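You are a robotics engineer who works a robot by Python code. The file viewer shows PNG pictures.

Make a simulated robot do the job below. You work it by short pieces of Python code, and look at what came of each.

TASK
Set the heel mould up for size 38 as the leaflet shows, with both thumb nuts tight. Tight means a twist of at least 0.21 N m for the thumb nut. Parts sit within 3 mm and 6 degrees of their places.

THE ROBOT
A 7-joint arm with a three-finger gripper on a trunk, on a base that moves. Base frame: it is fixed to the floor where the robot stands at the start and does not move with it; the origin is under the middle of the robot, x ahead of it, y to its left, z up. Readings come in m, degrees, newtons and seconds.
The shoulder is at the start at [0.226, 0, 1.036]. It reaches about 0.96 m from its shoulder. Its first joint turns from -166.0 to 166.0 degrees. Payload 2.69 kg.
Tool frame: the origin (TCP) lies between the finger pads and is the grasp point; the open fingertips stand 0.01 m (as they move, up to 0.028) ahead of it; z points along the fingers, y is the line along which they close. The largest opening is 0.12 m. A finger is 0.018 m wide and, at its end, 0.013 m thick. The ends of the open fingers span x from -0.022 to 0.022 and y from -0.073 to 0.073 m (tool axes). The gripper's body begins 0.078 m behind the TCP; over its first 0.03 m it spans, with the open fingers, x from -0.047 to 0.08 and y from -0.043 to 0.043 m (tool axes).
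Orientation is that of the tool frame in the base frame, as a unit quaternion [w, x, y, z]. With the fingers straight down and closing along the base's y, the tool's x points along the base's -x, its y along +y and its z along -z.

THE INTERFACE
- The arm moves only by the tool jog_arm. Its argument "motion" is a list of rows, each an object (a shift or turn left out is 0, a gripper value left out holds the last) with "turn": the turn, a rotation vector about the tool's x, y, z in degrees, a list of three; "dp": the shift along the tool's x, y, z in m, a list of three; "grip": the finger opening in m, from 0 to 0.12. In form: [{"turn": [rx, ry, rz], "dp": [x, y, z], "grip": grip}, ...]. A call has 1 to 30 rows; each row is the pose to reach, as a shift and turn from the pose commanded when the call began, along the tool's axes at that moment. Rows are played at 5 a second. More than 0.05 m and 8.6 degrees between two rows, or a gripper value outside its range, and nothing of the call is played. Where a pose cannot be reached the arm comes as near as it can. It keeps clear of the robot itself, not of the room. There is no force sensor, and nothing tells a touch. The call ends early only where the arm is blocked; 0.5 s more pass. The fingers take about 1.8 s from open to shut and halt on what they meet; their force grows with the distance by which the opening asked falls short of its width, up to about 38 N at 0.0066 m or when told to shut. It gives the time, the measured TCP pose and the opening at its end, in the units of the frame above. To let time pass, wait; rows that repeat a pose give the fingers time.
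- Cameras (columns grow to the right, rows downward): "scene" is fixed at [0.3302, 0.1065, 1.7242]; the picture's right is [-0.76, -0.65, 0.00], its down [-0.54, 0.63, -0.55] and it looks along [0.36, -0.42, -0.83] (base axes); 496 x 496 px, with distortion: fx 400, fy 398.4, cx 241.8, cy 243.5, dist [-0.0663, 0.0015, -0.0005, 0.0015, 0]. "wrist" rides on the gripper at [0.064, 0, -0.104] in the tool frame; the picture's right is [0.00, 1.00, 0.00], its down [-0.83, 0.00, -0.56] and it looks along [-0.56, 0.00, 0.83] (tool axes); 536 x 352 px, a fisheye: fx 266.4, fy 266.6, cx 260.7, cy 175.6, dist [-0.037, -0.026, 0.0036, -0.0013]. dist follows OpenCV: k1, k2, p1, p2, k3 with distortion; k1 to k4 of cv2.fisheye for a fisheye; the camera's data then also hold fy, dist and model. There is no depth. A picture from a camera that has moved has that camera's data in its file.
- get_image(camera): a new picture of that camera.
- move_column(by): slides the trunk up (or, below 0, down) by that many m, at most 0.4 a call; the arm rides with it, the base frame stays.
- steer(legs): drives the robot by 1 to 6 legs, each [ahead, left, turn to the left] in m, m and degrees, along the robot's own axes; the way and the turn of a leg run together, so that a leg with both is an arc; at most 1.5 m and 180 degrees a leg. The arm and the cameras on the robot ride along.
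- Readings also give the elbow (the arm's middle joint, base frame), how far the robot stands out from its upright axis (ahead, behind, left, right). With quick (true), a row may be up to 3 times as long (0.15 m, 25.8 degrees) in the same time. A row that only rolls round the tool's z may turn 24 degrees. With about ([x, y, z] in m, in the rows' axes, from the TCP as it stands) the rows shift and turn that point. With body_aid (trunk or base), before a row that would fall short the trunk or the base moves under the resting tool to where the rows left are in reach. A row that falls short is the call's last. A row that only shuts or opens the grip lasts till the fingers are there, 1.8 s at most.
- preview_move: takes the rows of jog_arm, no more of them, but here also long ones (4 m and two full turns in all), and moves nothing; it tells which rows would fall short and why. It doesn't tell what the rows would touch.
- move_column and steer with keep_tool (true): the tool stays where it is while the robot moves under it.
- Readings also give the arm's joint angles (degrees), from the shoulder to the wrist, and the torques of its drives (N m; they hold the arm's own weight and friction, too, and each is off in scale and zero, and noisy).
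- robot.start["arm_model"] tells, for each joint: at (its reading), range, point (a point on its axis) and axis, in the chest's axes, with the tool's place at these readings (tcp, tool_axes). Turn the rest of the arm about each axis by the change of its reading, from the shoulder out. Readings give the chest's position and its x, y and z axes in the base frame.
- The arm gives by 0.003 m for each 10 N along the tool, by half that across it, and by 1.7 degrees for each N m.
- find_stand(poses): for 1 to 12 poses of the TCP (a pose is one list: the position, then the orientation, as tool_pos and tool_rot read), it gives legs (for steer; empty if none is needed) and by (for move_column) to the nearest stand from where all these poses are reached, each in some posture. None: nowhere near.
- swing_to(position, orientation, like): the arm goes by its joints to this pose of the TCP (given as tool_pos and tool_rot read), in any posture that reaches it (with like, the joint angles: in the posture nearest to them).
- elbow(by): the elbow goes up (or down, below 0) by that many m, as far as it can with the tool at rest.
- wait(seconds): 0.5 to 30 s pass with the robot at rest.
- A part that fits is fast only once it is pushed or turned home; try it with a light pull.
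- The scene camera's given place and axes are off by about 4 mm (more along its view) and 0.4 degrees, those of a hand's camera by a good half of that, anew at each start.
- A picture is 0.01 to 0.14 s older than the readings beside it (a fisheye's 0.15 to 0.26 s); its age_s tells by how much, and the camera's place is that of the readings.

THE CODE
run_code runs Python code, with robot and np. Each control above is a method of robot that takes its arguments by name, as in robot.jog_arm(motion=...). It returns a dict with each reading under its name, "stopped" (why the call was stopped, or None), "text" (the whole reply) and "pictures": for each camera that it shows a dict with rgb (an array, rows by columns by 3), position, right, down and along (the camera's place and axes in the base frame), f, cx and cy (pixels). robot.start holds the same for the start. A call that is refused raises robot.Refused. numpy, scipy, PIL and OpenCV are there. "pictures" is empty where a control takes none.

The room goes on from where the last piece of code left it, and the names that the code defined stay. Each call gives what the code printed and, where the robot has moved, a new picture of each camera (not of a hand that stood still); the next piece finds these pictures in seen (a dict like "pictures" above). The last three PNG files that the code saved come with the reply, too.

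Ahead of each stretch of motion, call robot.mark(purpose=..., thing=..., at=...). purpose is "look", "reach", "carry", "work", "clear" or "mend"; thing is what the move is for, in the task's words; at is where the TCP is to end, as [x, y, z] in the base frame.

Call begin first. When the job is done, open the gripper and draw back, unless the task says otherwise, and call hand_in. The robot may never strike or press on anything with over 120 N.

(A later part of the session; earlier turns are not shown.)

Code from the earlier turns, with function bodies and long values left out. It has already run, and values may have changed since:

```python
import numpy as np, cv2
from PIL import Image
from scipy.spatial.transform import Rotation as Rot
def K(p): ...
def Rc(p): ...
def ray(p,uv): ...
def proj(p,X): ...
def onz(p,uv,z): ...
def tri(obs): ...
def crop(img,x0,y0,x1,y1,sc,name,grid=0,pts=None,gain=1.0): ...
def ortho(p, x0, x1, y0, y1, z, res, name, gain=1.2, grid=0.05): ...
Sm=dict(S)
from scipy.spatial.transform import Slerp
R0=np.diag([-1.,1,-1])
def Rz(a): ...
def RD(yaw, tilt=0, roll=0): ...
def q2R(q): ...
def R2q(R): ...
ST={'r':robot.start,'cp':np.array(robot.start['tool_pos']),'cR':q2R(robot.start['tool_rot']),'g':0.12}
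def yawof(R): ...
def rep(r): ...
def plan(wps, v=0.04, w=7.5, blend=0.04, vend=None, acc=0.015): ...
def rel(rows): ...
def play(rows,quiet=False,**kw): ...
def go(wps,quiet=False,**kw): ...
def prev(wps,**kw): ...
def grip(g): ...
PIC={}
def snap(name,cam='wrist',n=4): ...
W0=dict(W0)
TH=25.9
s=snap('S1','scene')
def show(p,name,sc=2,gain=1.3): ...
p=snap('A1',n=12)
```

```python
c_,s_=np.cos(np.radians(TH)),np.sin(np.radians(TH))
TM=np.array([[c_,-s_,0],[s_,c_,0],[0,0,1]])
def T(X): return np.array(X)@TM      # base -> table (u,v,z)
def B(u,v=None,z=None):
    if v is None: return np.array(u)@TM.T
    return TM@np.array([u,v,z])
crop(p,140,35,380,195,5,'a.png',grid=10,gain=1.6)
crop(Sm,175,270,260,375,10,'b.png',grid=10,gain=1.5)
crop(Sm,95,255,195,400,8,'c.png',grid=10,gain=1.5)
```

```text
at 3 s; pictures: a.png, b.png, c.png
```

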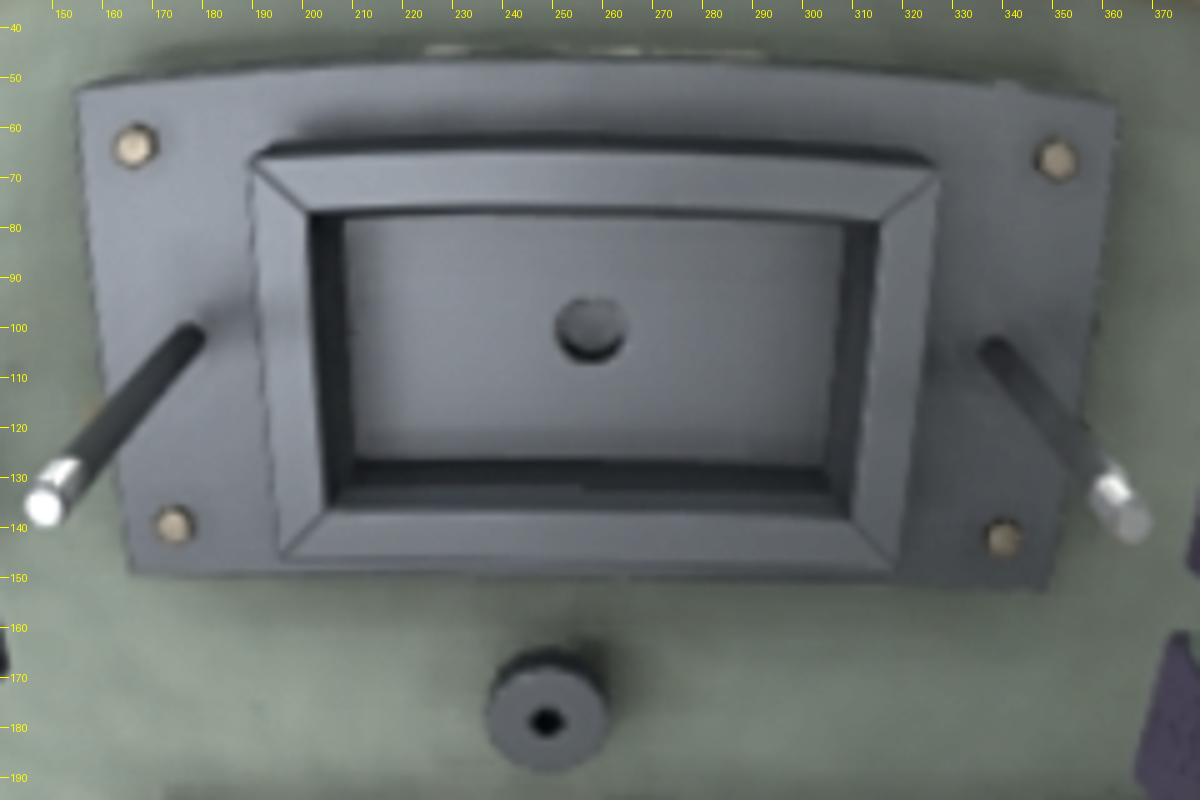

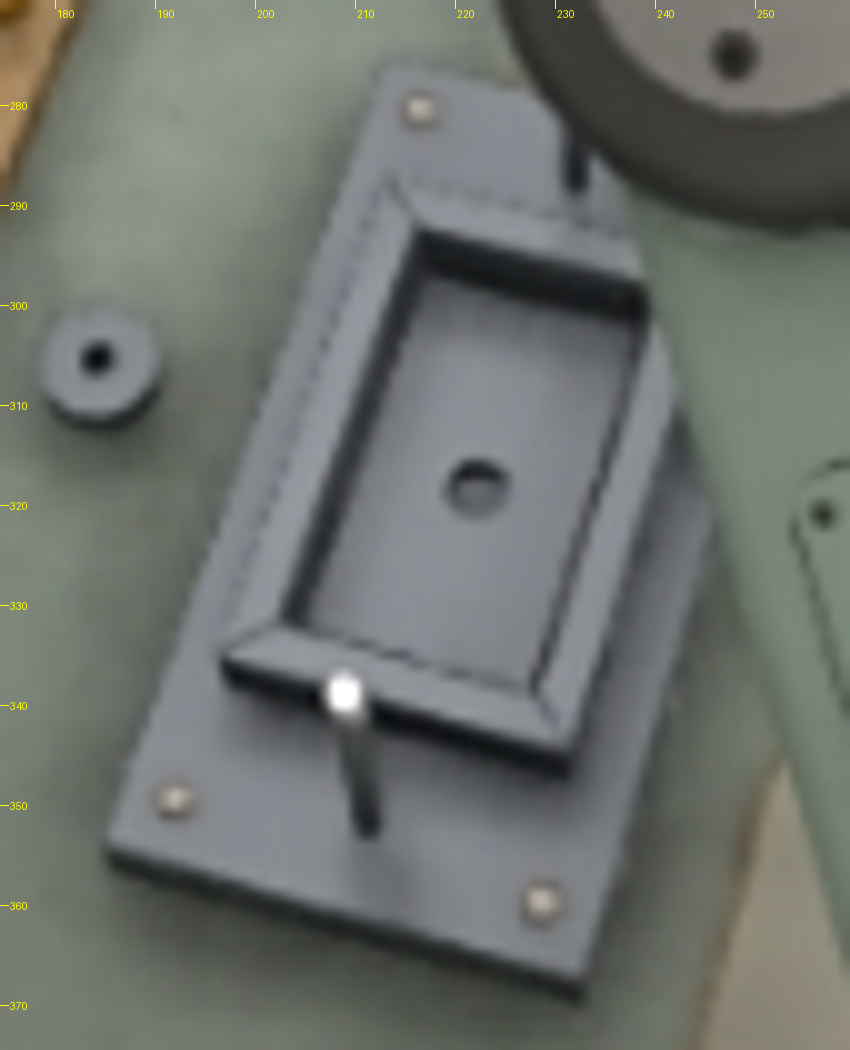

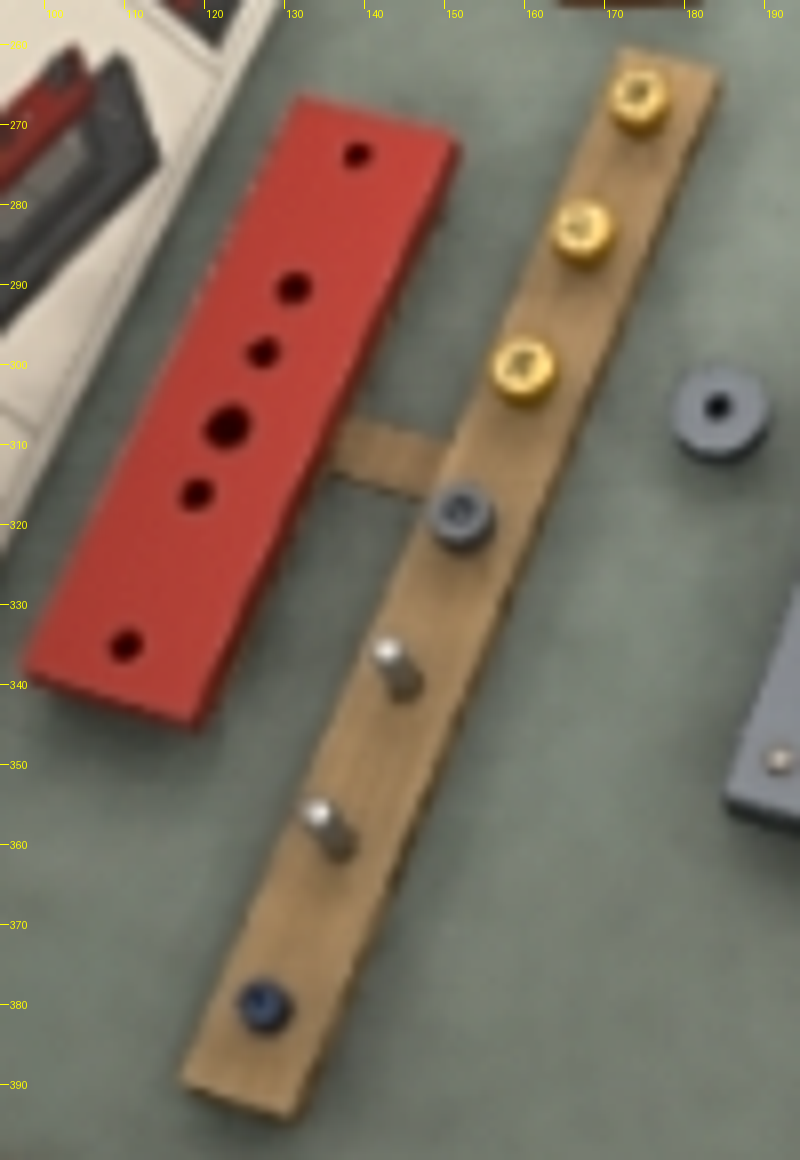

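```python
def blob(p,uv,r=4,sign=-1,ch=None):
    im=p['rgb'].astype(float); g=im.mean(2) if ch is None else im@np.array(ch,float)
    u,v=uv
    for it in range(4):
        x0,y0=int(round(u)),int(round(v));R=int(np.ceil(r))+2
        Y,X=np.mgrid[y0-R:y0+R+1,x0-R:x0+R+1];w=g[Y,X]*sign;d=np.hypot(X-u,Y-v)
        bg=np.median(w[(d>r)&(d<r+2)]);pk=w[d<=r].max();ww=np.clip((w-bg)/(pk-bg)-0.25,0,0.5)*(d<=r+.5)
        u,v=(ww*X).sum()/ww.sum(),(ww*Y).sum()/ww.sum()
    return (round(u,2),round(v,2))
OBS={}
def ob(n,pic,uv): OBS.setdefault(n,{})[pic]=tuple(uv)
RB=(1,0,-1)
A1=PIC['A1'];S1=PIC['S1']
for n,a,s0 in [('scFR',(166.4,63.6),None),('scFL',(351,66.6),(228.7,359.7)),('scBR',(174.4,139.4),(216.5,280.3)),('scBL',(340.2,142),(192,349.4))]:
    ob(n,'A1',blob(A1,a,5,1,RB))
    if s0: ob(n,'S0',blob(Sm,s0,3,1,RB))
ob('scFR','S1',blob(S1,(250,289),3,1,RB));ob('scFR','W0',blob(W0,(338.4,210.8),3,1,RB));ob('scBR','W0',blob(W0,(347.5,237.2),2.5,1,RB))
for n,a,s0 in [('pR',(219.2,256.8),(139.2,273.8)),('pdR',(251.5,258),(131.2,290.4)),('psm',(266.2,258.2),(127.4,298.5)),('pbig',(283.4,258),(122.9,307.8)),('pdL',(298.2,258),(119,316.2)),('pL',(329,256.8),(110.2,335.2))]:
    r_=5 if n=='pbig' else 4
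    ob(n,'A1',blob(A1,a,r_,-1,(1,0,0)));ob(n,'S0',blob(Sm,s0,r_-.5,-1,(1,0,0)))
ob('pR','W0',blob(W0,(372.6,275),2,-1,(1,0,0)))
ob('nut1','A1',blob(A1,(248.8,178.8),4));ob('nut1','S0',blob(Sm,(184.2,305.2),2.5))
ob('hole','A1',(257.7,100.5));ob('hole','S0',(222.2,318.3))
ob('studL','A1',(365.8,139));ob('studL','S0',(208.9,338.7))
ob('studR','A1',(148.4,136.1));ob('studR','W0',(355.6,251.5))
ob('dow1','A1',(331.6,228.3));ob('dow1','S0',(142.8,335.8))
ob('dow2','A1',(365.2,226.5));ob('dow2','S0',(134.2,356.2))
ob('br1','A1',(182.2,220.2));ob('br1','S0',(174.2,266.1))
ob('br2','A1',(218.2,222.2));ob('br2','S0',(167.2,282.9))
ob('br3','A1',(256,223));ob('br3','S0',(159.6,300.1))
ob('spr','A1',(293.7,222.5));ob('spr','S0',(152.2,318.2))
ob('l1','S0',blob(Sm,(238.4,217.3),2));ob('l1','W0',blob(W0,(258.6,261.2),2));ob('l1','A1',blob(A1,(52.4,143.3),2))
ob('l2','S0',blob(Sm,(246.9,218.3),2));ob('l2','W0',blob(W0,(253.4,256.2),2));ob('l2','A1',blob(A1,(47.5,129.5),2))
ob('o1','S0',blob(Sm,(173.8,241.8),2));ob('o1','W0',blob(W0,(324.7,277.2),2));ob('o1','A1',blob(A1,(139.5,223.8),2))
ob('o2','S0',blob(Sm,(173,249.2),2));ob('o2','W0',blob(W0,(332.4,273.2),2));ob('o2','A1',blob(A1,(151.5,221.8),2))
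ob('h1hole','W0',blob(W0,(306.8,260.8),3));ob('h1hole','A1',blob(A1,(88.5,148),5))
ob('inBL','A1',(309.4,138));ob('inBL','S0',(202.4,331.8))
ob('inFL','A1',(315.4,78.8));ob('inFL','S0',(227.8,338.6))
ob('inBR','A1',(205,136.3));ob('inBR','S0',(216.3,292))
ob('outFL','A1',(327.5,69));ob('outFL','S0',(231.5,344.6))
ob('outBL','A1',(318.4,148));ob('outBL','S0',(196.3,335))
for n,o in OBS.items():
    X,e=tri([(PIC[k],v) for k,v in o.items()]);print(n,T(X),e)
```

```text
scFR [ 0.4353 -0.5009  0.8195] [array([3. , 3.4]), array([ 1.8, -0.2]), array([-0.6,  0.4])]
scFL [ 0.4382 -0.3098  0.8183] [array([-0.5,  4.1]), array([1.9, 0.7])]
scBR [ 0.5255 -0.5025  0.8185] [array([2.9, 2.5]), array([ 1.2, -0.2]), array([-0.9,  0. ])]
scBL [ 0.529  -0.3112  0.8165] [array([-1.1,  2.4]), array([1. , 0.9])]
pR [ 0.7266 -0.4673  0.8223] [array([1.1, 0.5]), array([ 0.2, -0.2]), array([-0.4, -0. ])]
pdR [ 0.7284 -0.4173  0.8209] [array([ 0.1, -0. ]), array([-0., -0.])]
psm [ 0.7286 -0.3936  0.8209] [array([-0.,  0.]), array([0., 0.])]
pbig [ 0.7287 -0.3666  0.8213] [array([-0.2,  0.2]), array([0. , 0.2])]
pdL [ 0.7284 -0.3431  0.8223] [array([-0.3,  0.3]), array([0.1, 0.2])]
pL [ 0.728  -0.2918  0.8236] [array([-0.6,  0.6]), array([0.2, 0.5])]
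nut1 [ 0.5895 -0.42    0.8013] [array([-0.5,  0.5]), array([0.1, 0.4])]
hole [ 0.4847 -0.4092  0.8034] [array([-1.1,  2.7]), array([1. , 0.9])]
studL [ 0.4837 -0.3184  0.9013] [array([-1.5,  3.8]), array([1.3, 1. ])]
studR [ 0.4753 -0.4945  0.9043] [array([ 2.2, -1.8]), array([-0.6,  1.1])]
dow1 [ 0.6475 -0.3068  0.8373] [array([-0.8,  0.9]), array([0.3, 0.6])]
dow2 [ 0.6474 -0.2559  0.8378] [array([-0.9,  1.3]), array([0.5, 0.8])]
br1 [ 0.6482 -0.5152  0.819 ] [array([ 0.8, -0.4]), array([ 0. , -0.5])]
br2 [ 0.6481 -0.4622  0.8209] [array([ 0.6, -0.4]), array([-0. , -0.4])]
br3 [ 0.6487 -0.4102  0.8218] [array([-0.1,  0.1]), array([0. , 0.1])]
spr [ 0.6474 -0.3586  0.8236] [array([-0.6,  0.7]), array([0.2, 0.5])]
l1 [ 0.5249 -0.7249  0.805 ] [array([ 1.5, -0.8]), array([0. , 0.3]), array([2.3, 1.3])]
l2 [ 0.5004 -0.7268  0.8058] [array([ 1.6, -0.7]), array([0.1, 0.3]), array([2.2, 1.4])]
o1 [ 0.68   -0.5974  0.8032] [array([ 0.7, -0.7]), array([-0.4, -0. ]), array([2. , 0.6])]
o2 [ 0.673  -0.5738  0.803 ] [array([ 0.6, -0.6]), array([-0.4,  0. ]), array([2. , 0.5])]
h1hole [ 0.506  -0.6     0.8616] [array([-0.2,  0.4]), array([ 0.6, -0.7])]
inBL [ 0.5159 -0.3531  0.8334] [array([-1.1,  2.3]), array([0.8, 0.8])]
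inFL [ 0.4517 -0.3521  0.8351] [array([-0.9,  4.5]), array([1.8, 0.9])]
inBR [ 0.5187 -0.4683  0.8195] [array([-0.5,  0.5]), array([0.1, 0.3])]
outFL [ 0.4401 -0.3405  0.8359] [array([-0.6,  4. ]), array([1.7, 0.7])]
outBL [ 0.5274 -0.3418  0.8339] [array([-1.1,  2.1]), array([0.8, 0.8])]
at 3 s; pictures: none, as the robot has not moved
```

```python
from scipy.optimize import least_squares
for k in ['W0','A1']:
    p=PIC[k];print(k,p['tR'].T@(p['position']-p['tp']),'\n',p['tR'].T@Rc(p))
print(robot.get_image(camera='wrist')['text'])
print(robot.get_image(camera='wrist')['taken'])
CAL={'w':np.zeros(6),'s':np.zeros(6),'pp':{}}
def adj(p,d,e=None):
    q=dict(p);R=Rc(p);t=p['position']+R@d[:3];R=R@Rot.from_rotvec(d[3:6]).as_matrix()
    if e is not None:
        E=Rot.from_rotvec(e[3:6]).as_matrix();t=p['tp']+E@(t-p['tp'])+e[:3];R=E@R
    q['position']=t;q['right'],q['down'],q['along']=R.T;return q
def cam(k):
    p=PIC[k]
    return adj(p,CAL['s']) if p['model']!='fisheye' else adj(p,CAL['w'],CAL['pp'].get(k))
PT={}
def BA(extra=None,sp=0.0004,sr=0.08,verbose=True,names=None):
    names=[n for n in (names or OBS) if len(OBS[n])>1];wp=sorted({k for n in names for k in OBS[n] if PIC[k]['model']=='fisheye'})
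    allp=sorted({k for n in names for k in OBS[n]})
    X0=np.array([tri([(cam(k),v) for k,v in OBS[n].items()])[0] for n in names])
    idx={k:[i for i,n in enumerate(names) if k in OBS[n]] for k in allp};uv={k:np.array([OBS[names[i]][k] for i in idx[k]]) for k in allp}
    def un(x): return x[:6],x[6:12],{k:x[12+6*i:18+6*i] for i,k in enumerate(wp)},x[12+6*len(wp):].reshape(-1,3)
    def f(x):
        w,s,pp,X=un(x);r=[w[:3]/.0025,w[3:]/np.radians(.3),s[:3]/.005,s[3:]/np.radians(.4)]
        for k in wp: r+=[pp[k][:3]/sp,pp[k][3:]/np.radians(sr)]
        for k in allp:
            c=adj(PIC[k],w,pp[k]) if k in pp else adj(PIC[k],s)
            e=(np.atleast_2d(proj(c,X[idx[k]]))-uv[k]).ravel()/.35
            r.append(np.sign(e)*np.sqrt(2*4*(np.sqrt(1+e*e/4)-1)))
        if extra: r.append(np.array(extra(dict(zip(names,X)),w)))
        return np.concatenate(r)
    x0=np.r_[CAL['w'],CAL['s'],np.concatenate([CAL['pp'].get(k,np.zeros(6)) for k in wp]),X0.ravel()]
    o=least_squares(f,x0,x_scale=1e-3,max_nfev=30);w,s,pp,X=un(o.x);CAL.update(w=w,s=s);CAL['pp'].update(pp)
    sd=np.sqrt(np.diag(np.linalg.inv(o.jac.T@o.jac)))
    print('cost',o.cost,'w',w[:3]*1000,np.degrees(w[3:]),'sd',sd[:3]*1000,np.degrees(sd[3:6]),'\ns',s[:3]*1000,np.degrees(s[3:]))
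    for k in wp: print(k,(pp[k][:3]*1000).round(2),np.degrees(pp[k][3:]).round(2))
    for n,x in zip(names,X):
        PT[n]=x
        if verbose: print(n,T(x),{k:(proj(cam(k),x)-v).round(1).tolist() for k,v in OBS[n].items()})
BA()
```

```text
W0 [ 0.0624  0.0005 -0.1056] 
 [[ 0.0028 -0.8318 -0.555 ]
 [ 1.      0.0023  0.0015]
 [ 0.     -0.555   0.8318]]
A1 [ 0.0636 -0.0025 -0.1047] 
 [[ 0.0054 -0.831  -0.5563]
 [ 1.      0.0045  0.003 ]
 [ 0.     -0.5563  0.831 ]]
taken

cost 9.406805832962533 w [1.4118 1.0323 1.5828] [-0.0356 -0.073   0.2469] sd [2.3061 2.2033 2.3683] [0.1771 0.1743 0.1942] 
s [ 5.685  -0.4379 -3.2326] [0.0826 0.144  0.0275]
A1 [-0.05  0.01 -0.09] [-0.01 -0.01 -0.05]
W0 [0.08 0.   0.07] [0.02 0.   0.03]
scFR [ 0.4315 -0.4998  0.8256] {'A1': [-0.0, -0.0], 'S1': [-0.1, 0.0], 'W0': [-0.0, 0.0]}
scFL [ 0.4347 -0.311   0.8257] {'A1': [-0.0, 0.0], 'S0': [0.0, 0.0]}
scBR [ 0.5193 -0.5013  0.8264] {'A1': [0.1, 0.1], 'S0': [0.1, -0.1], 'W0': [-0.0, -0.1]}
scBL [ 0.523  -0.3128  0.8262] {'A1': [-0.0, 0.0], 'S0': [0.0, 0.0]}
pR [ 0.7176 -0.4673  0.8293] {'A1': [-0.2, 0.1], 'S0': [-0.0, -0.0], 'W0': [0.2, -0.3]}
pdR [ 0.7178 -0.4169  0.8303] {'A1': [-0.0, 0.0], 'S0': [0.0, 0.1]}
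psm [ 0.7185 -0.3939  0.8299] {'A1': [0.0, -0.0], 'S0': [-0.0, -0.1]}
pbig [ 0.719  -0.3675  0.8297] {'A1': [-0.0, 0.0], 'S0': [0.0, 0.0]}
pdL [ 0.7192 -0.3446  0.8302] {'A1': [0.0, -0.0], 'S0': [-0.0, -0.1]}
pL [ 0.7198 -0.2942  0.8304] {'A1': [-0.0, 0.0], 'S0': [0.0, 0.0]}
nut1 [ 0.5789 -0.4177  0.8176] {'A1': [-0.0, 0.0], 'S0': [0.0, 0.0]}
hole [ 0.4772 -0.4065  0.8222] {'A1': [-0.0, 0.1], 'S0': [0.1, 0.1]}
studL [ 0.4786 -0.3202  0.9088] {'A1': [-0.0, 0.0], 'S0': [0.1, 0.1]}
studR [ 0.4775 -0.4947  0.9046] {'A1': [0.2, -0.2], 'W0': [-0.4, 1.0]}
dow1 [ 0.6396 -0.3088  0.8452] {'A1': [0.0, -0.0], 'S0': [-0.0, -0.0]}
dow2 [ 0.6406 -0.2587  0.8442] {'A1': [-0.0, 0.0], 'S0': [0.0, 0.0]}
br1 [ 0.6361 -0.51    0.8333] {'A1': [-0.1, 0.0], 'S0': [-0.0, 0.1]}
br2 [ 0.6366 -0.4594  0.8345] {'A1': [0.1, -0.1], 'S0': [-0.0, -0.2]}
br3 [ 0.6382 -0.4093  0.8338] {'A1': [0.0, -0.0], 'S0': [-0.0, -0.1]}
spr [ 0.6381 -0.3593  0.8337] {'A1': [-0.1, 0.1], 'S0': [0.1, 0.1]}
l1 [ 0.5199 -0.7224  0.8097] {'S0': [0.0, 0.1], 'W0': [-0.0, -0.0], 'A1': [-0.0, 0.0]}
l2 [ 0.4958 -0.7244  0.8101] {'S0': [-0.0, 0.1], 'W0': [-0.0, -0.0], 'A1': [-0.1, 0.0]}
o1 [ 0.6719 -0.5955  0.8101] {'S0': [-0.1, -0.1], 'W0': [0.2, -0.1], 'A1': [-0.1, -0.0]}
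o2 [ 0.6649 -0.5719  0.8104] {'S0': [-0.1, -0.1], 'W0': [0.2, -0.1], 'A1': [-0.1, -0.1]}
h1hole [ 0.5076 -0.6001  0.8607] {'W0': [0.0, -0.1], 'A1': [-0.0, 0.0]}
inBL [ 0.5092 -0.3536  0.8455] {'A1': [0.0, -0.0], 'S0': [-0.0, -0.0]}
inFL [ 0.4469 -0.3524  0.8455] {'A1': [-0.0, 0.1], 'S0': [0.4, 0.2]}
inBR [ 0.5069 -0.4603  0.8459] {'A1': [-0.0, 0.0], 'S0': [0.0, 0.0]}
outFL [ 0.4363 -0.3412  0.8448] {'A1': [0.0, -0.1], 'S0': [-0.2, -0.1]}
outBL [ 0.5207 -0.3427  0.8452] {'A1': [0.0, -0.1], 'S0': [-0.1, -0.1]}
at 3 s; pictures: none, as the robot has not moved
```

```python
AM=robot.start['arm_model']
def FK(q,chest=None,axes=None,all=False):
    R=np.eye(3);t=np.zeros(3);pts=[]
    for i in range(7):
        a=np.array(AM['axis'][i]);a=a/np.linalg.norm(a);pt=np.array(AM['point'][i]);pts.append(R@pt+t)
        Ri=Rot.from_rotvec(a*np.radians(q[i]-AM['at'][i])).as_matrix();ti=pt-Ri@pt
        t=R@ti+t;R=R@Ri
    P=R@np.array(AM['tcp'])+t;Rt=R@np.array(AM['tool_axes']).T
    if chest is not None:
        A=np.array(axes).T;P=A@P+chest;Rt=A@Rt;pts=[A@x+chest for x in pts]
    return (P,Rt,pts) if all else (P,Rt)
Rm=np.array([[0,1,0],[-0.8305,0,-0.557],[-0.557,0,0.8305]]).T;tm=np.array([0.064,0,-0.104])
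def camtool(p):
    R=Rc(p)@Rm.T;return p['position']-R@tm,R
r=ST['r'];print(r['text'])
def rv(R): return np.degrees(Rot.from_matrix(ST['cR'].T@R).as_rotvec())
P,R=camtool(PIC['A1']);print('cam',(P-ST['cp'])*1000,rv(R))
P,R=FK(r['joint angles'],np.array(r['chest position']),r['chest axes']);print('fk',(P-ST['cp'])*1000,rv(R))
print('read',(np.array(r['tool_pos'])-ST['cp'])*1000,rv(q2R(r['tool_rot'])))
for i in range(3):
    g=robot.get_image(camera='wrist');print(g['pictures']['wrist']['position'],g['pictures']['wrist']['along'],g['pictures']['wrist']['right'])
print(r['pictures'].keys(), seen['wrist']['position'])
print(camtool(PIC['W0']))
```

```text
time: 2.9
tool_pos: [0.5856, -0.164, 0.9851]
tool_rot: [-0.003, -0.225, 0.974, 0.001]
width: 0.1203
joint angles: [-37.6, 105.8, 70.0, 116.8, 66.2, 99.8, 69.9]
joint torques: [-1.0, 14.19, -8.09, -2.55, 0.09, 0.13, 0.19]
elbow: [0.5188, 0.1814, 1.1446]
joints allow a turn about the tool's z of: [100.0, -250.0]
trunk travel left (down, up): [-0.613, 0.0]
robot x, y, heading: [-0.0032, -0.0048, 0.1]
stands out: [0.635, 0.306, 0.306, 0.306]
chest position: [0.1259, -0.0003, 1.0357]
chest axes: [[1.0, 0.0, 0.0002], [0.0, 1.0, 0.0001], [-0.0002, -0.0001, 1.0]]
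cam [ 1.8265 -0.7969  0.7046] [-0.1891  0.358  -0.4246]
fk [0.1446 0.3739 0.3829] [-0.0904  0.3626 -0.0889]
read [0.6 1.  0.1] [-0.1888  0.3095 -0.115 ]
[ 0.5302 -0.1942  1.0901] [ 0.4933  0.2472 -0.834 ] [-0.4434  0.8963  0.0033]
[ 0.5302 -0.1942  1.0901] [ 0.4933  0.2472 -0.834 ] [-0.4434  0.8963  0.0033]
[ 0.5302 -0.1942  1.0901] [ 0.4933  0.2472 -0.834 ] [-0.4434  0.8963  0.0033]
dict_keys([]) [ 0.5302 -0.1942  1.0901]
(array([ 0.3244, -0.4197,  1.1094]), array([[-1.    , -0.0048, -0.0024],
       [-0.0048,  1.    , -0.    ],
       [ 0.0024, -0.    , -1.    ]]))
at 3 s; pictures: none, as the robot has not moved
```

```python
def fuse(p,r):
    Pc,Rcam=camtool(p);Pf,Rf=FK(r['joint angles'],np.array(r['chest position']),r['chest axes']);Pr,Rr=np.array(r['tool_pos']),q2R(r['tool_rot'])
    p['src']=dict(cam=(Pc,Rcam),fk=(Pf,Rf),read=(Pr,Rr),cmd=(ST['cp'].copy(),ST['cR'].copy()));p['q']=r['joint angles']
    p['tp']=(Pc+Pr*1.5+Pf*1.0)/3.5;p['tR']=Rot.from_matrix([Rcam,Rr,Rf]).mean([1,1,1.5]).as_matrix()
    p['position']=p['tp']+p['tR']@tm;p['right'],p['down'],p['along']=(p['tR']@Rm).T
fuse(PIC['A1'],ST['r']);fuse(PIC['W0'],robot.start)
def snap(name,cam='wrist',n=6):
    rs=[robot.get_image(camera=cam) for i in range(n)]
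    p=dict(rs[-1]['pictures'][cam]);p['rgb']=np.mean([r['pictures'][cam]['rgb'] for r in rs],0).round().astype(np.uint8)
    p['w']=ST['r']['width']
    if cam=='wrist':
        fuse(p,ST['r'])
        print(name,' '.join('%s %s %s'%(k,(T(a-ST['cp'])*1000).round(1),rv(b).round(2)) for k,(a,b) in p['src'].items() if k!='cmd'))
    PIC[name]=p;return p
print(T(onz(cam('S0'),(127,379.5),0.835)))
r=go([(B(0.60,-0.24,0.945),RD(TH),0.07),(B(0.638,-0.208,0.885),RD(TH),0.04)])
p=snap('A2');s=snap('S2','scene')
crop(p,0,0,536,352,2.4,'a.png',grid=20,gain=1.3)
```

```text
[ 0.6391 -0.2075  0.835 ]
t 5.4 pos [0.6657, 0.0923, 0.8834] yaw 25.77 z [-0.003  -0.0048 -1.    ] w 0.0401 stopped None
  meas-cmd mm [ 0.9  0.7 -1.6] rot [0.17 0.27 0.13] q [-69.0, 96.8, 82.0, 112.7, 80.3, 94.7, 109.7] tq [-1.34, 16.56, -9.99, -0.4, 0.11, 0.22, 0.09] elbow [0.3879, 0.3216, 1.0856]
A2 cam [ 1.2  1.  -1.1] [ 0.2   0.41 -0.1 ] fk [ 2.   1.1 -1.5] [0.1  0.29 0.18] read [ 1.2  0.3 -1.6] [0.17 0.27 0.13]
at 5 s; pictures: scene, wrist, a.png
```

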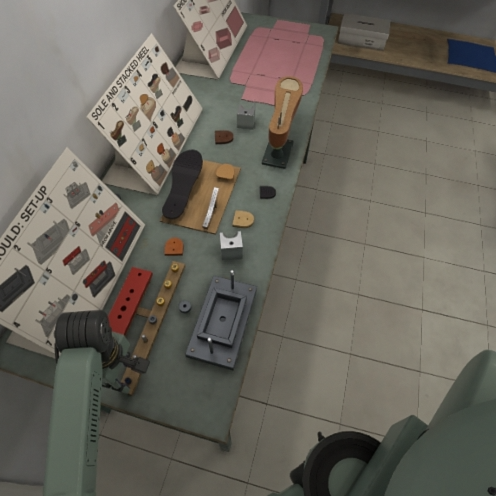

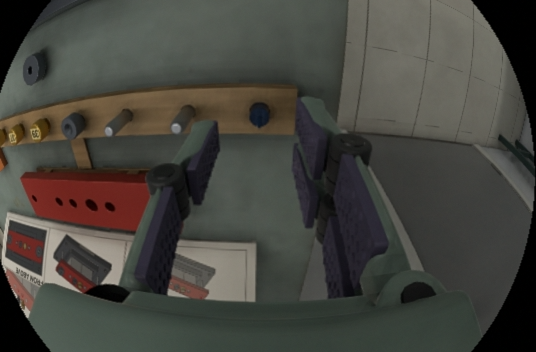

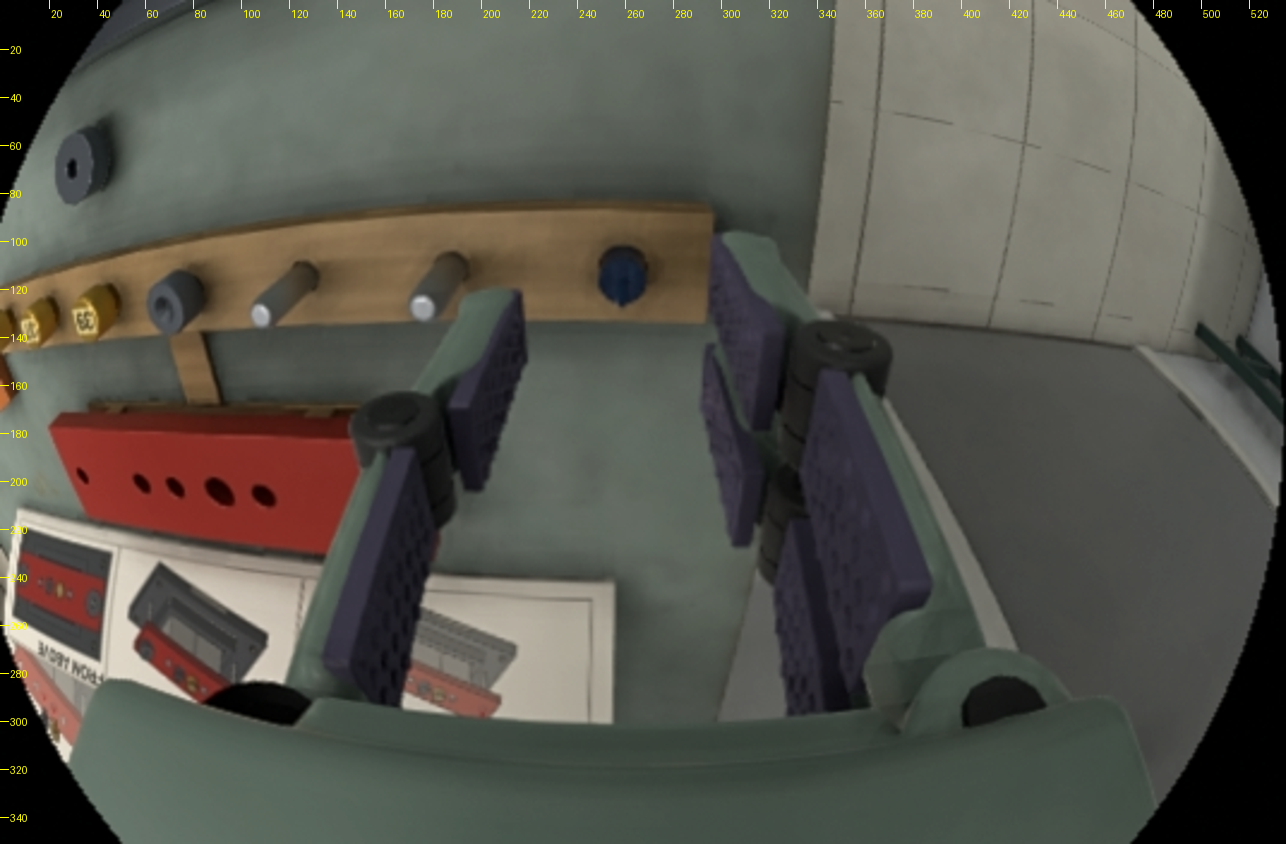

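```python
A2=p;S2=s
crop(A2,160,80,360,240,6,'a.png',grid=10,gain=1.8)
crop(A2,0,40,200,240,6,'b.png',grid=10,gain=1.5)
crop(S2,175,220,270,375,8,'c.png',grid=10,gain=1.3)
```

```text
at 5 s; pictures: a.png, b.png, c.png
```

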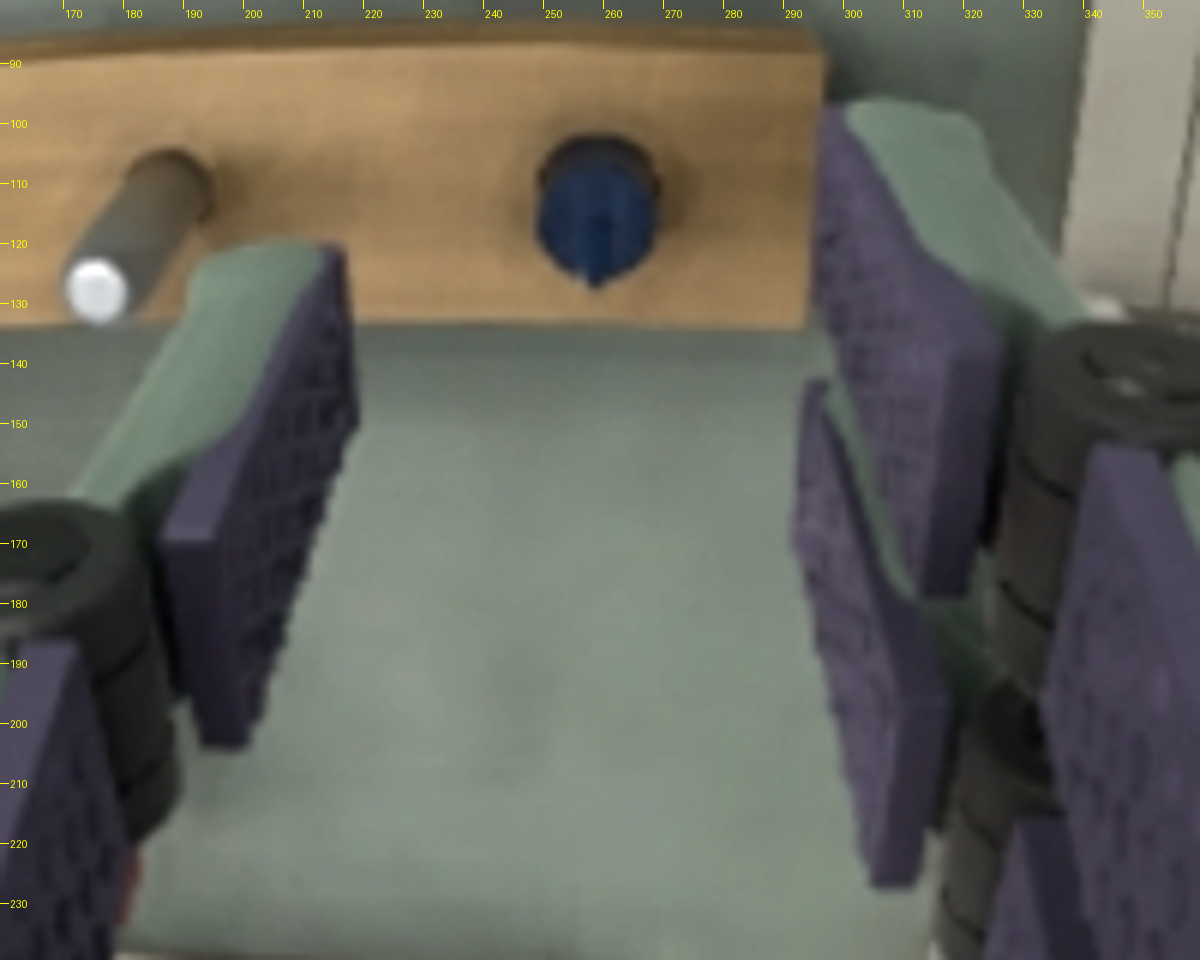

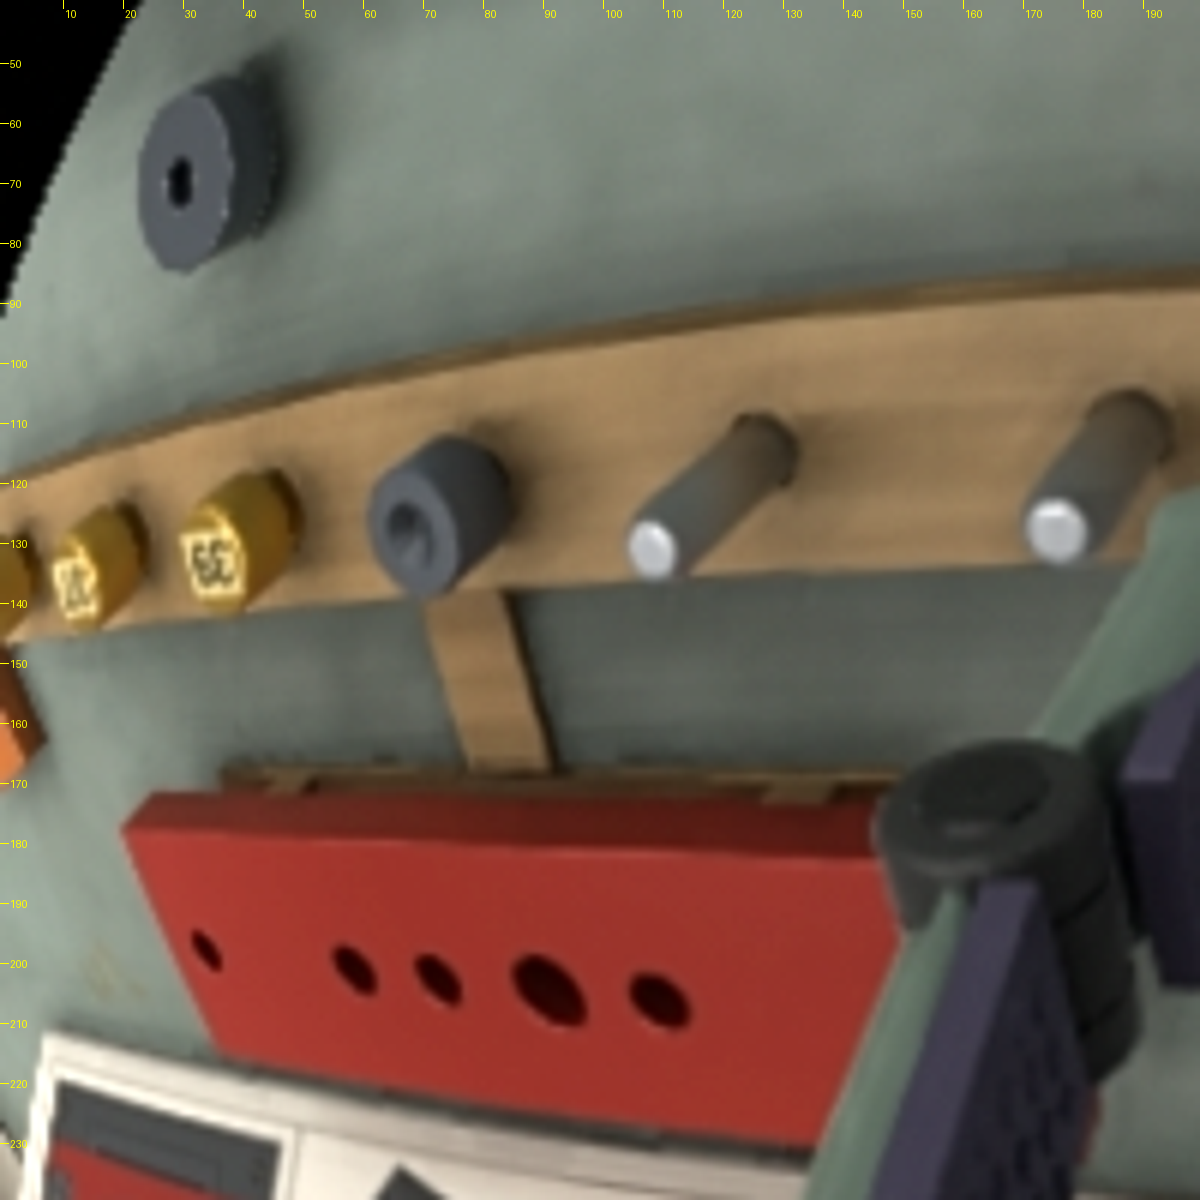

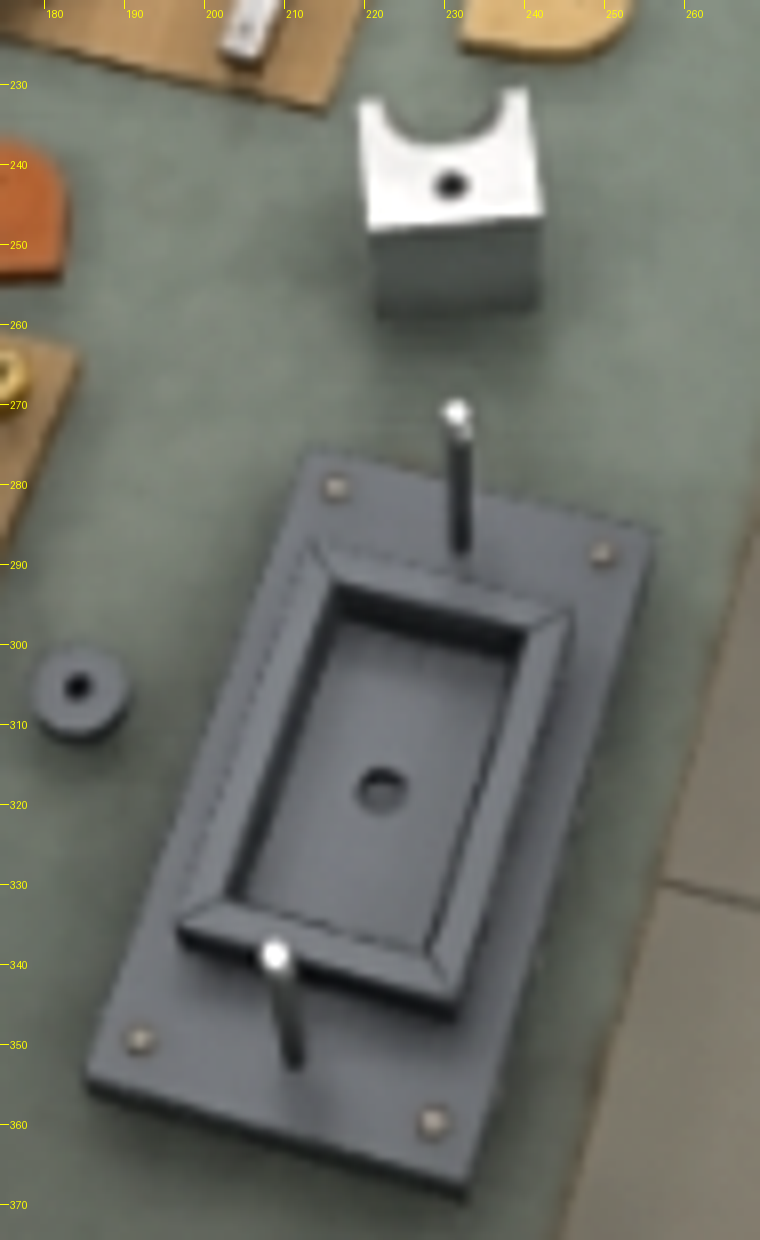

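```python
for n,a,r_ in [('pR',(33.8,198),4.5),('pdR',(58.6,201),5.5),('psm',(72.5,202.7),5.5),('pbig',(91,204.6),8),('pdL',(109.4,206.2),6.5)]:
    ob(n,'A2',blob(A2,a,r_,-1,(1,0,0)))
ob('nut1','A2',blob(A2,(29.4,69.7),4.5))
ob('dow1','A2',blob(A2,(108.2,131),5.5,1));ob('dow2','A2',blob(A2,(175.6,127.8),6,1))
ob('spr','A2',(67.7,128.2));ob('br3','A2',(35,133.6));ob('br2','A2',(12.2,137.8))
ob('studR','S2',blob(S2,(231.4,270.8),2,1));ob('h1hole','S2',blob(S2,(230.9,242.7),3));ob('scFR','S2',blob(S2,(249.7,288.6),3,1,RB))
ob('inFR','S2',(240.2,298.5));ob('inFR','A1',(201.2,77.2));ob('outFR','S2',(246,296));ob('outFR','A1',(189.6,66.6))
BA()
def camT(w=None):
    p=dict(PIC['A1']);p['position']=tm.copy();p['right'],p['down'],p['along']=Rm.T;return adj(p,CAL['w'] if w is None else w)
def ony(p,uv,y):
    d=ray(p,uv);return p['position']+d*(y-p['position'][1])/d[1]
for nm,uv,y in [('L tip n',(216.8,120.5),-1),('L tip f',(219.3,150.5),-1),('L base n',(195,169.3),-1),('L base f',(201,204),-1),('R1 tip n',(296.3,97),1),('R1 base n',(317.5,137),1),('R1 base f',(312.8,179),1),('R2 tip n',(293.7,143),1),('R2 tip f',(291.7,170),1),('R2 base n',(312,196),1),('R2 base f',(304.5,227),1)]:
    print(nm,ony(camT(),uv,y*0.02)*1000)
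print(camT()['position'])
crop(A1,60,110,160,240,8,'a.png',grid=10,gain=1.8)
crop(A1,355,105,455,260,7,'b.png',grid=10,gain=1.8)
```

```text
cost 15.467697394837089 w [2.3553 0.856  0.9165] [ 0.13    0.03   -0.0668] sd [2.1444 2.0912 2.1901] [0.1651 0.133  0.1633] 
s [ 4.1097  1.5892 -2.1617] [ 0.0447  0.3003 -0.1581]
A1 [-0.33 -0.17 -0.52] [-0.01  0.09 -0.08]
A2 [0.2  0.13 0.32] [-0.04 -0.05  0.06]
W0 [0.16 0.04 0.19] [ 0.03 -0.04  0.03]
scFR [ 0.4294 -0.4977  0.8251] {'A1': [-0.0, -0.0], 'S1': [-0.0, 0.1], 'W0': [0.0, 0.0], 'S2': [-0.1, 0.0]}
scFL [ 0.4323 -0.309   0.826 ] {'A1': [-0.0, 0.0], 'S0': [0.0, 0.0]}
scBR [ 0.5171 -0.4989  0.8259] {'A1': [0.1, 0.0], 'S0': [0.1, -0.1], 'W0': [-0.0, -0.0]}
scBL [ 0.5203 -0.3107  0.8261] {'A1': [-0.0, 0.0], 'S0': [0.0, 0.0]}
pR [ 0.7141 -0.4644  0.8288] {'A1': [-0.1, 0.0], 'S0': [0.1, -0.0], 'W0': [0.2, -0.3], 'A2': [0.0, 0.1]}
pdR [ 0.7149 -0.4143  0.8289] {'A1': [-0.0, -0.1], 'S0': [-0.0, 0.1], 'A2': [-0.1, 0.1]}
psm [ 0.7152 -0.3914  0.8289] {'A1': [0.0, -0.1], 'S0': [0.1, -0.0], 'A2': [-0.0, 0.1]}
pbig [ 0.7157 -0.3651  0.8288] {'A1': [-0.0, -0.1], 'S0': [0.1, 0.0], 'A2': [0.0, 0.1]}
pdL [ 0.7162 -0.3421  0.8289] {'A1': [0.0, -0.1], 'S0': [-0.0, -0.0], 'A2': [-0.0, 0.1]}
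pL [ 0.7166 -0.2919  0.8294] {'A1': [-0.0, 0.0], 'S0': [0.0, 0.0]}
nut1 [ 0.5759 -0.4152  0.8173] {'A1': [0.1, -0.1], 'S0': [0.1, 0.1], 'A2': [-0.1, 0.1]}
hole [ 0.4748 -0.4042  0.8223] {'A1': [-0.0, 0.1], 'S0': [0.1, 0.1]}
studL [ 0.4763 -0.3181  0.9087] {'A1': [-0.0, 0.0], 'S0': [0.1, 0.1]}
studR [ 0.4754 -0.4922  0.9044] {'A1': [0.2, -0.3], 'W0': [-0.2, 1.2], 'S2': [-0.4, -0.1]}
dow1 [ 0.6366 -0.3067  0.8447] {'A1': [-0.0, 0.1], 'S0': [0.0, -0.1], 'A2': [0.0, -0.0]}
dow2 [ 0.6377 -0.2568  0.8437] {'A1': [-0.1, 0.2], 'S0': [0.0, -0.1], 'A2': [0.1, -0.1]}
br1 [ 0.6334 -0.5072  0.8329] {'A1': [-0.0, 0.0], 'S0': [-0.0, 0.1]}
br2 [ 0.6346 -0.457   0.833 ] {'A1': [0.1, -0.2], 'S0': [-0.2, -0.2], 'A2': [-0.1, -0.0]}
br3 [ 0.6353 -0.4068  0.8331] {'A1': [0.0, -0.1], 'S0': [-0.0, -0.0], 'A2': [-0.0, 0.0]}
spr [ 0.6353 -0.357   0.8331] {'A1': [-0.1, 0.2], 'S0': [-0.0, 0.1], 'A2': [0.0, -0.1]}
l1 [ 0.5176 -0.7192  0.81  ] {'S0': [0.0, 0.0], 'W0': [-0.0, 0.0], 'A1': [0.0, 0.0]}
l2 [ 0.4936 -0.7213  0.8106] {'S0': [-0.0, 0.1], 'W0': [-0.0, 0.0], 'A1': [-0.0, 0.0]}
o1 [ 0.6689 -0.5923  0.8099] {'S0': [-0.1, -0.1], 'W0': [0.1, -0.1], 'A1': [-0.1, -0.0]}
o2 [ 0.662  -0.5689  0.8101] {'S0': [-0.1, -0.1], 'W0': [0.2, -0.0], 'A1': [-0.1, -0.1]}
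h1hole [ 0.5057 -0.5976  0.8603] {'W0': [-0.0, 0.0], 'A1': [0.0, 0.0], 'S2': [0.0, -0.0]}
inBL [ 0.5067 -0.3514  0.8454] {'A1': [0.0, -0.0], 'S0': [-0.0, -0.0]}
inFL [ 0.4446 -0.3503  0.8457] {'A1': [-0.0, 0.2], 'S0': [0.4, 0.2]}
inBR [ 0.5046 -0.4578  0.8459] {'A1': [-0.0, 0.0], 'S0': [0.0, 0.0]}
outFL [ 0.434  -0.3391  0.8451] {'A1': [0.0, -0.1], 'S0': [-0.1, -0.1]}
outBL [ 0.5182 -0.3405  0.845 ] {'A1': [0.0, -0.0], 'S0': [-0.1, -0.1]}
inFR [ 0.4439 -0.4579  0.8407] {'S2': [0.1, 0.1], 'A1': [-0.0, 0.1]}
outFR [ 0.4326 -0.4691  0.8389] {'S2': [-0.0, -0.0], 'A1': [0.0, -0.0]}
L tip n [ 12.6551 -20.      21.9299]
L tip f [ -5.0346 -20.      22.3071]
L base n [ 15.2757 -20.     -28.72  ]
L base f [ -0.3678 -20.     -28.344 ]
R1 tip n [24.8243 20.     23.2334]
R1 base n [ 28.026   20.     -30.0566]
R1 base f [ 12.6128  20.     -30.5794]
R2 tip n [-0.7002 20.     22.7178]
R2 tip f [-17.943   20.      22.9848]
R2 base n [  7.0932  20.     -32.8328]
R2 base f [-12.2166  20.     -28.4158]
[ 0.0628  0.0024 -0.1037]
at 5 s; pictures: a.png, b.png
```

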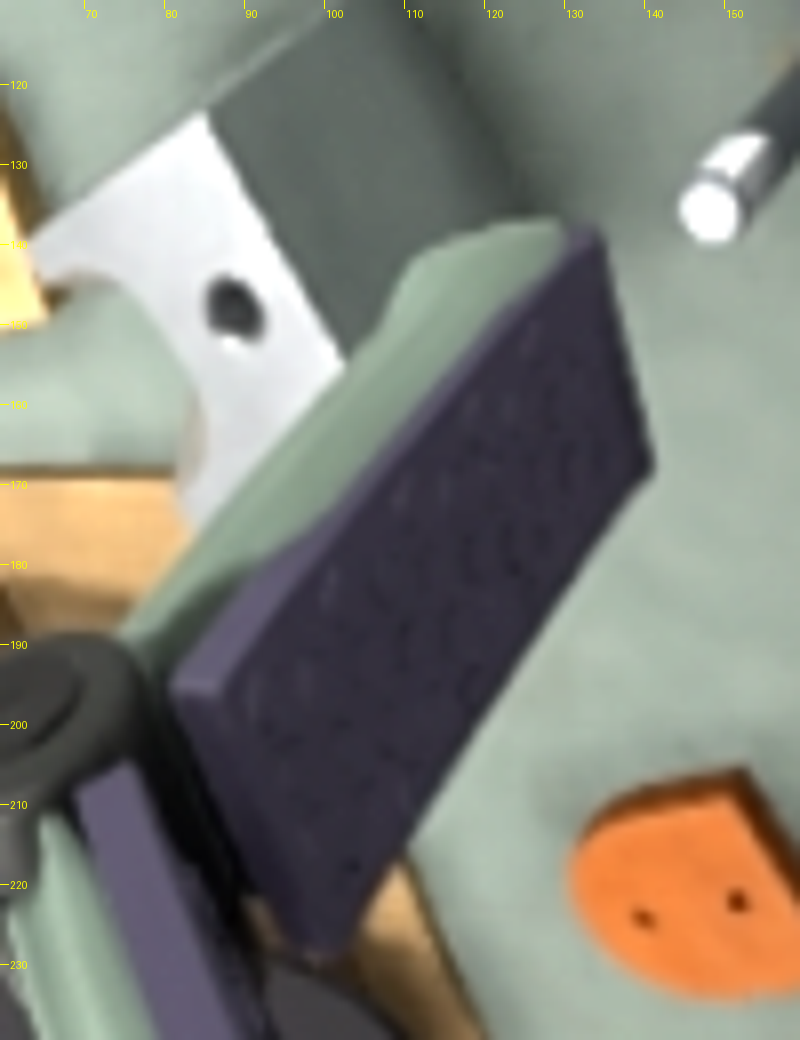

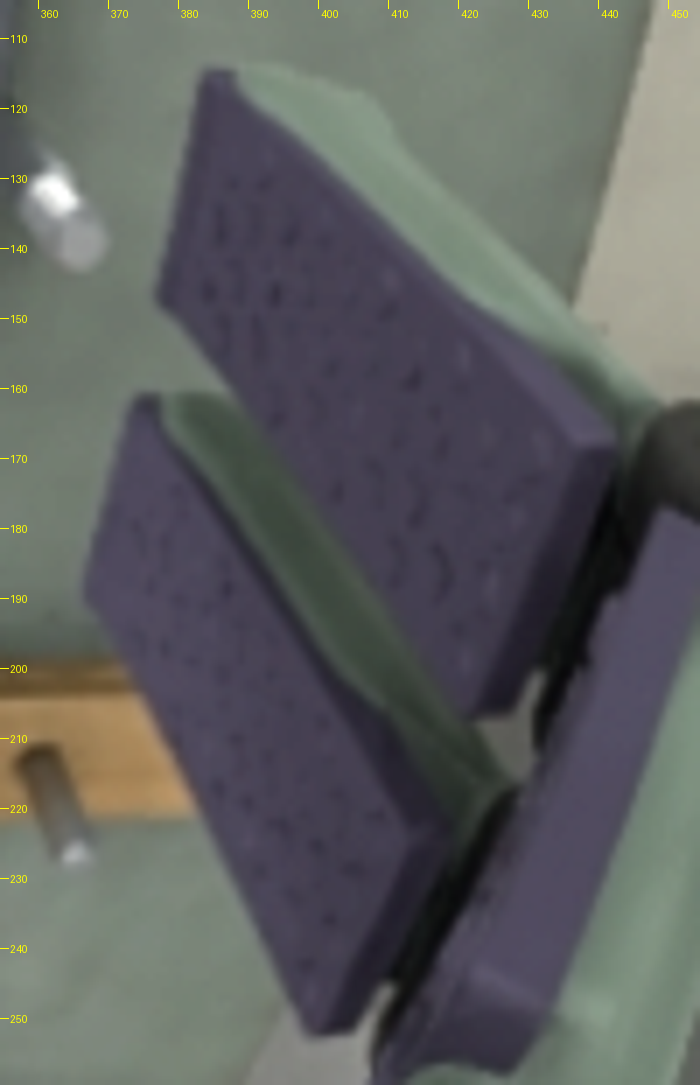

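```python
FO=[(0,'t',0,1,(134.4,137.8)),(0,'t',0,-1,(141.3,167.8)),(0,'b',0,1,(87.3,196.2)),(0,'b',0,-1,(102.5,229.2)),
(0,'t',1,1,(383.2,114.4)),(0,'t',1,-1,(376.6,147.5)),(0,'t',-1,1,(373.8,160.8)),(0,'t',-1,-1,(366.2,189.3)),(0,'b',1,1,(437,168.8)),(0,'b',1,-1,(423,207)),(0,'b',-1,1,(413.3,222.5)),(0,'b',-1,-1,(398.5,252.3)),
(1,'t',0,1,(216.8,120.5)),(1,'t',0,-1,(219.3,150.5)),(1,'b',0,1,(195,169.3)),(1,'b',0,-1,(201,204)),(1,'t',1,1,(296.3,97)),(1,'b',1,1,(317.5,137)),(1,'b',1,-1,(312.8,179)),(1,'t',-1,1,(293.7,143)),(1,'t',-1,-1,(291.7,170)),(1,'b',-1,1,(312,196)),(1,'b',-1,-1,(304.5,227))]
def fres(w,g):
    hw,xo,z0,z1,L,dy0,dy1,db=g
    X=[(f*xo+sx*hw,(-1 if f==0 else 1)*([0.06015+dy0,0.02005+dy1][k]+(db if e=='b' else 0)),[z0,z1][k]-(L if e=='b' else 0)) for k,e,f,sx,uv in FO]
    return (proj(camT(w),X)-np.array([o[4] for o in FO]))
def f(x):
    return np.r_[fres(x[:6],x[6:]).ravel()/.5,x[:3]/.0025,x[3:6]/np.radians(.25),(x[8]-.01)/.0005,(x[7]-.013)/.0003,x[11]/.0005,x[12]/.0005]
o=least_squares(f,np.r_[np.zeros(6),.009,.013,.01,.025,.05,0,0,0],x_scale=1e-3,loss='soft_l1')
print(o.x[:3]*1000,np.degrees(o.x[3:6]),o.x[6:]*1000,'\n',np.sqrt(np.diag(np.linalg.inv(o.jac.T@o.jac)))*1000);print(fres(o.x[:6],o.x[6:]).round(1).T);print(camT(o.x[:6])['position'])
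FG=o.x[6:].copy();WF=o.x[:6].copy()
```

```text
[ 2.1285 -0.0339  5.3449] [-0.3252  0.1471 -0.1804] [ 8.7809 12.9124  9.9231 28.2302 46.1012  0.1729  0.2373  1.7752] 
 [0.3414 0.6221 1.1177 4.1819 2.6188 1.3966 0.105  0.133  0.5052 0.5776 0.4899 0.4895 0.204  0.185 ]
[[ 0.   0.3 -0.5 -0.2  0.3  0.2 -0.4 -0.  -0.5 -2.2  0.2  0.3  0.3  0.1  0.1 -0.   0.3  0.4 -0.2  0.  -0.1 -1.9  0.8]
 [ 0.6  0.4 -0.5  0.4  0.3 -0.4  0.4 -0.6 -1.6 -0.   0.6 -0.1  0.1 -0.5 -1.   0.4  0.2  0.2 -0.  -0.3 -0.1  0.   0.2]]
[ 0.0611  0.0021 -0.0995]
at 5 s; pictures: none, as the robot has not moved
```

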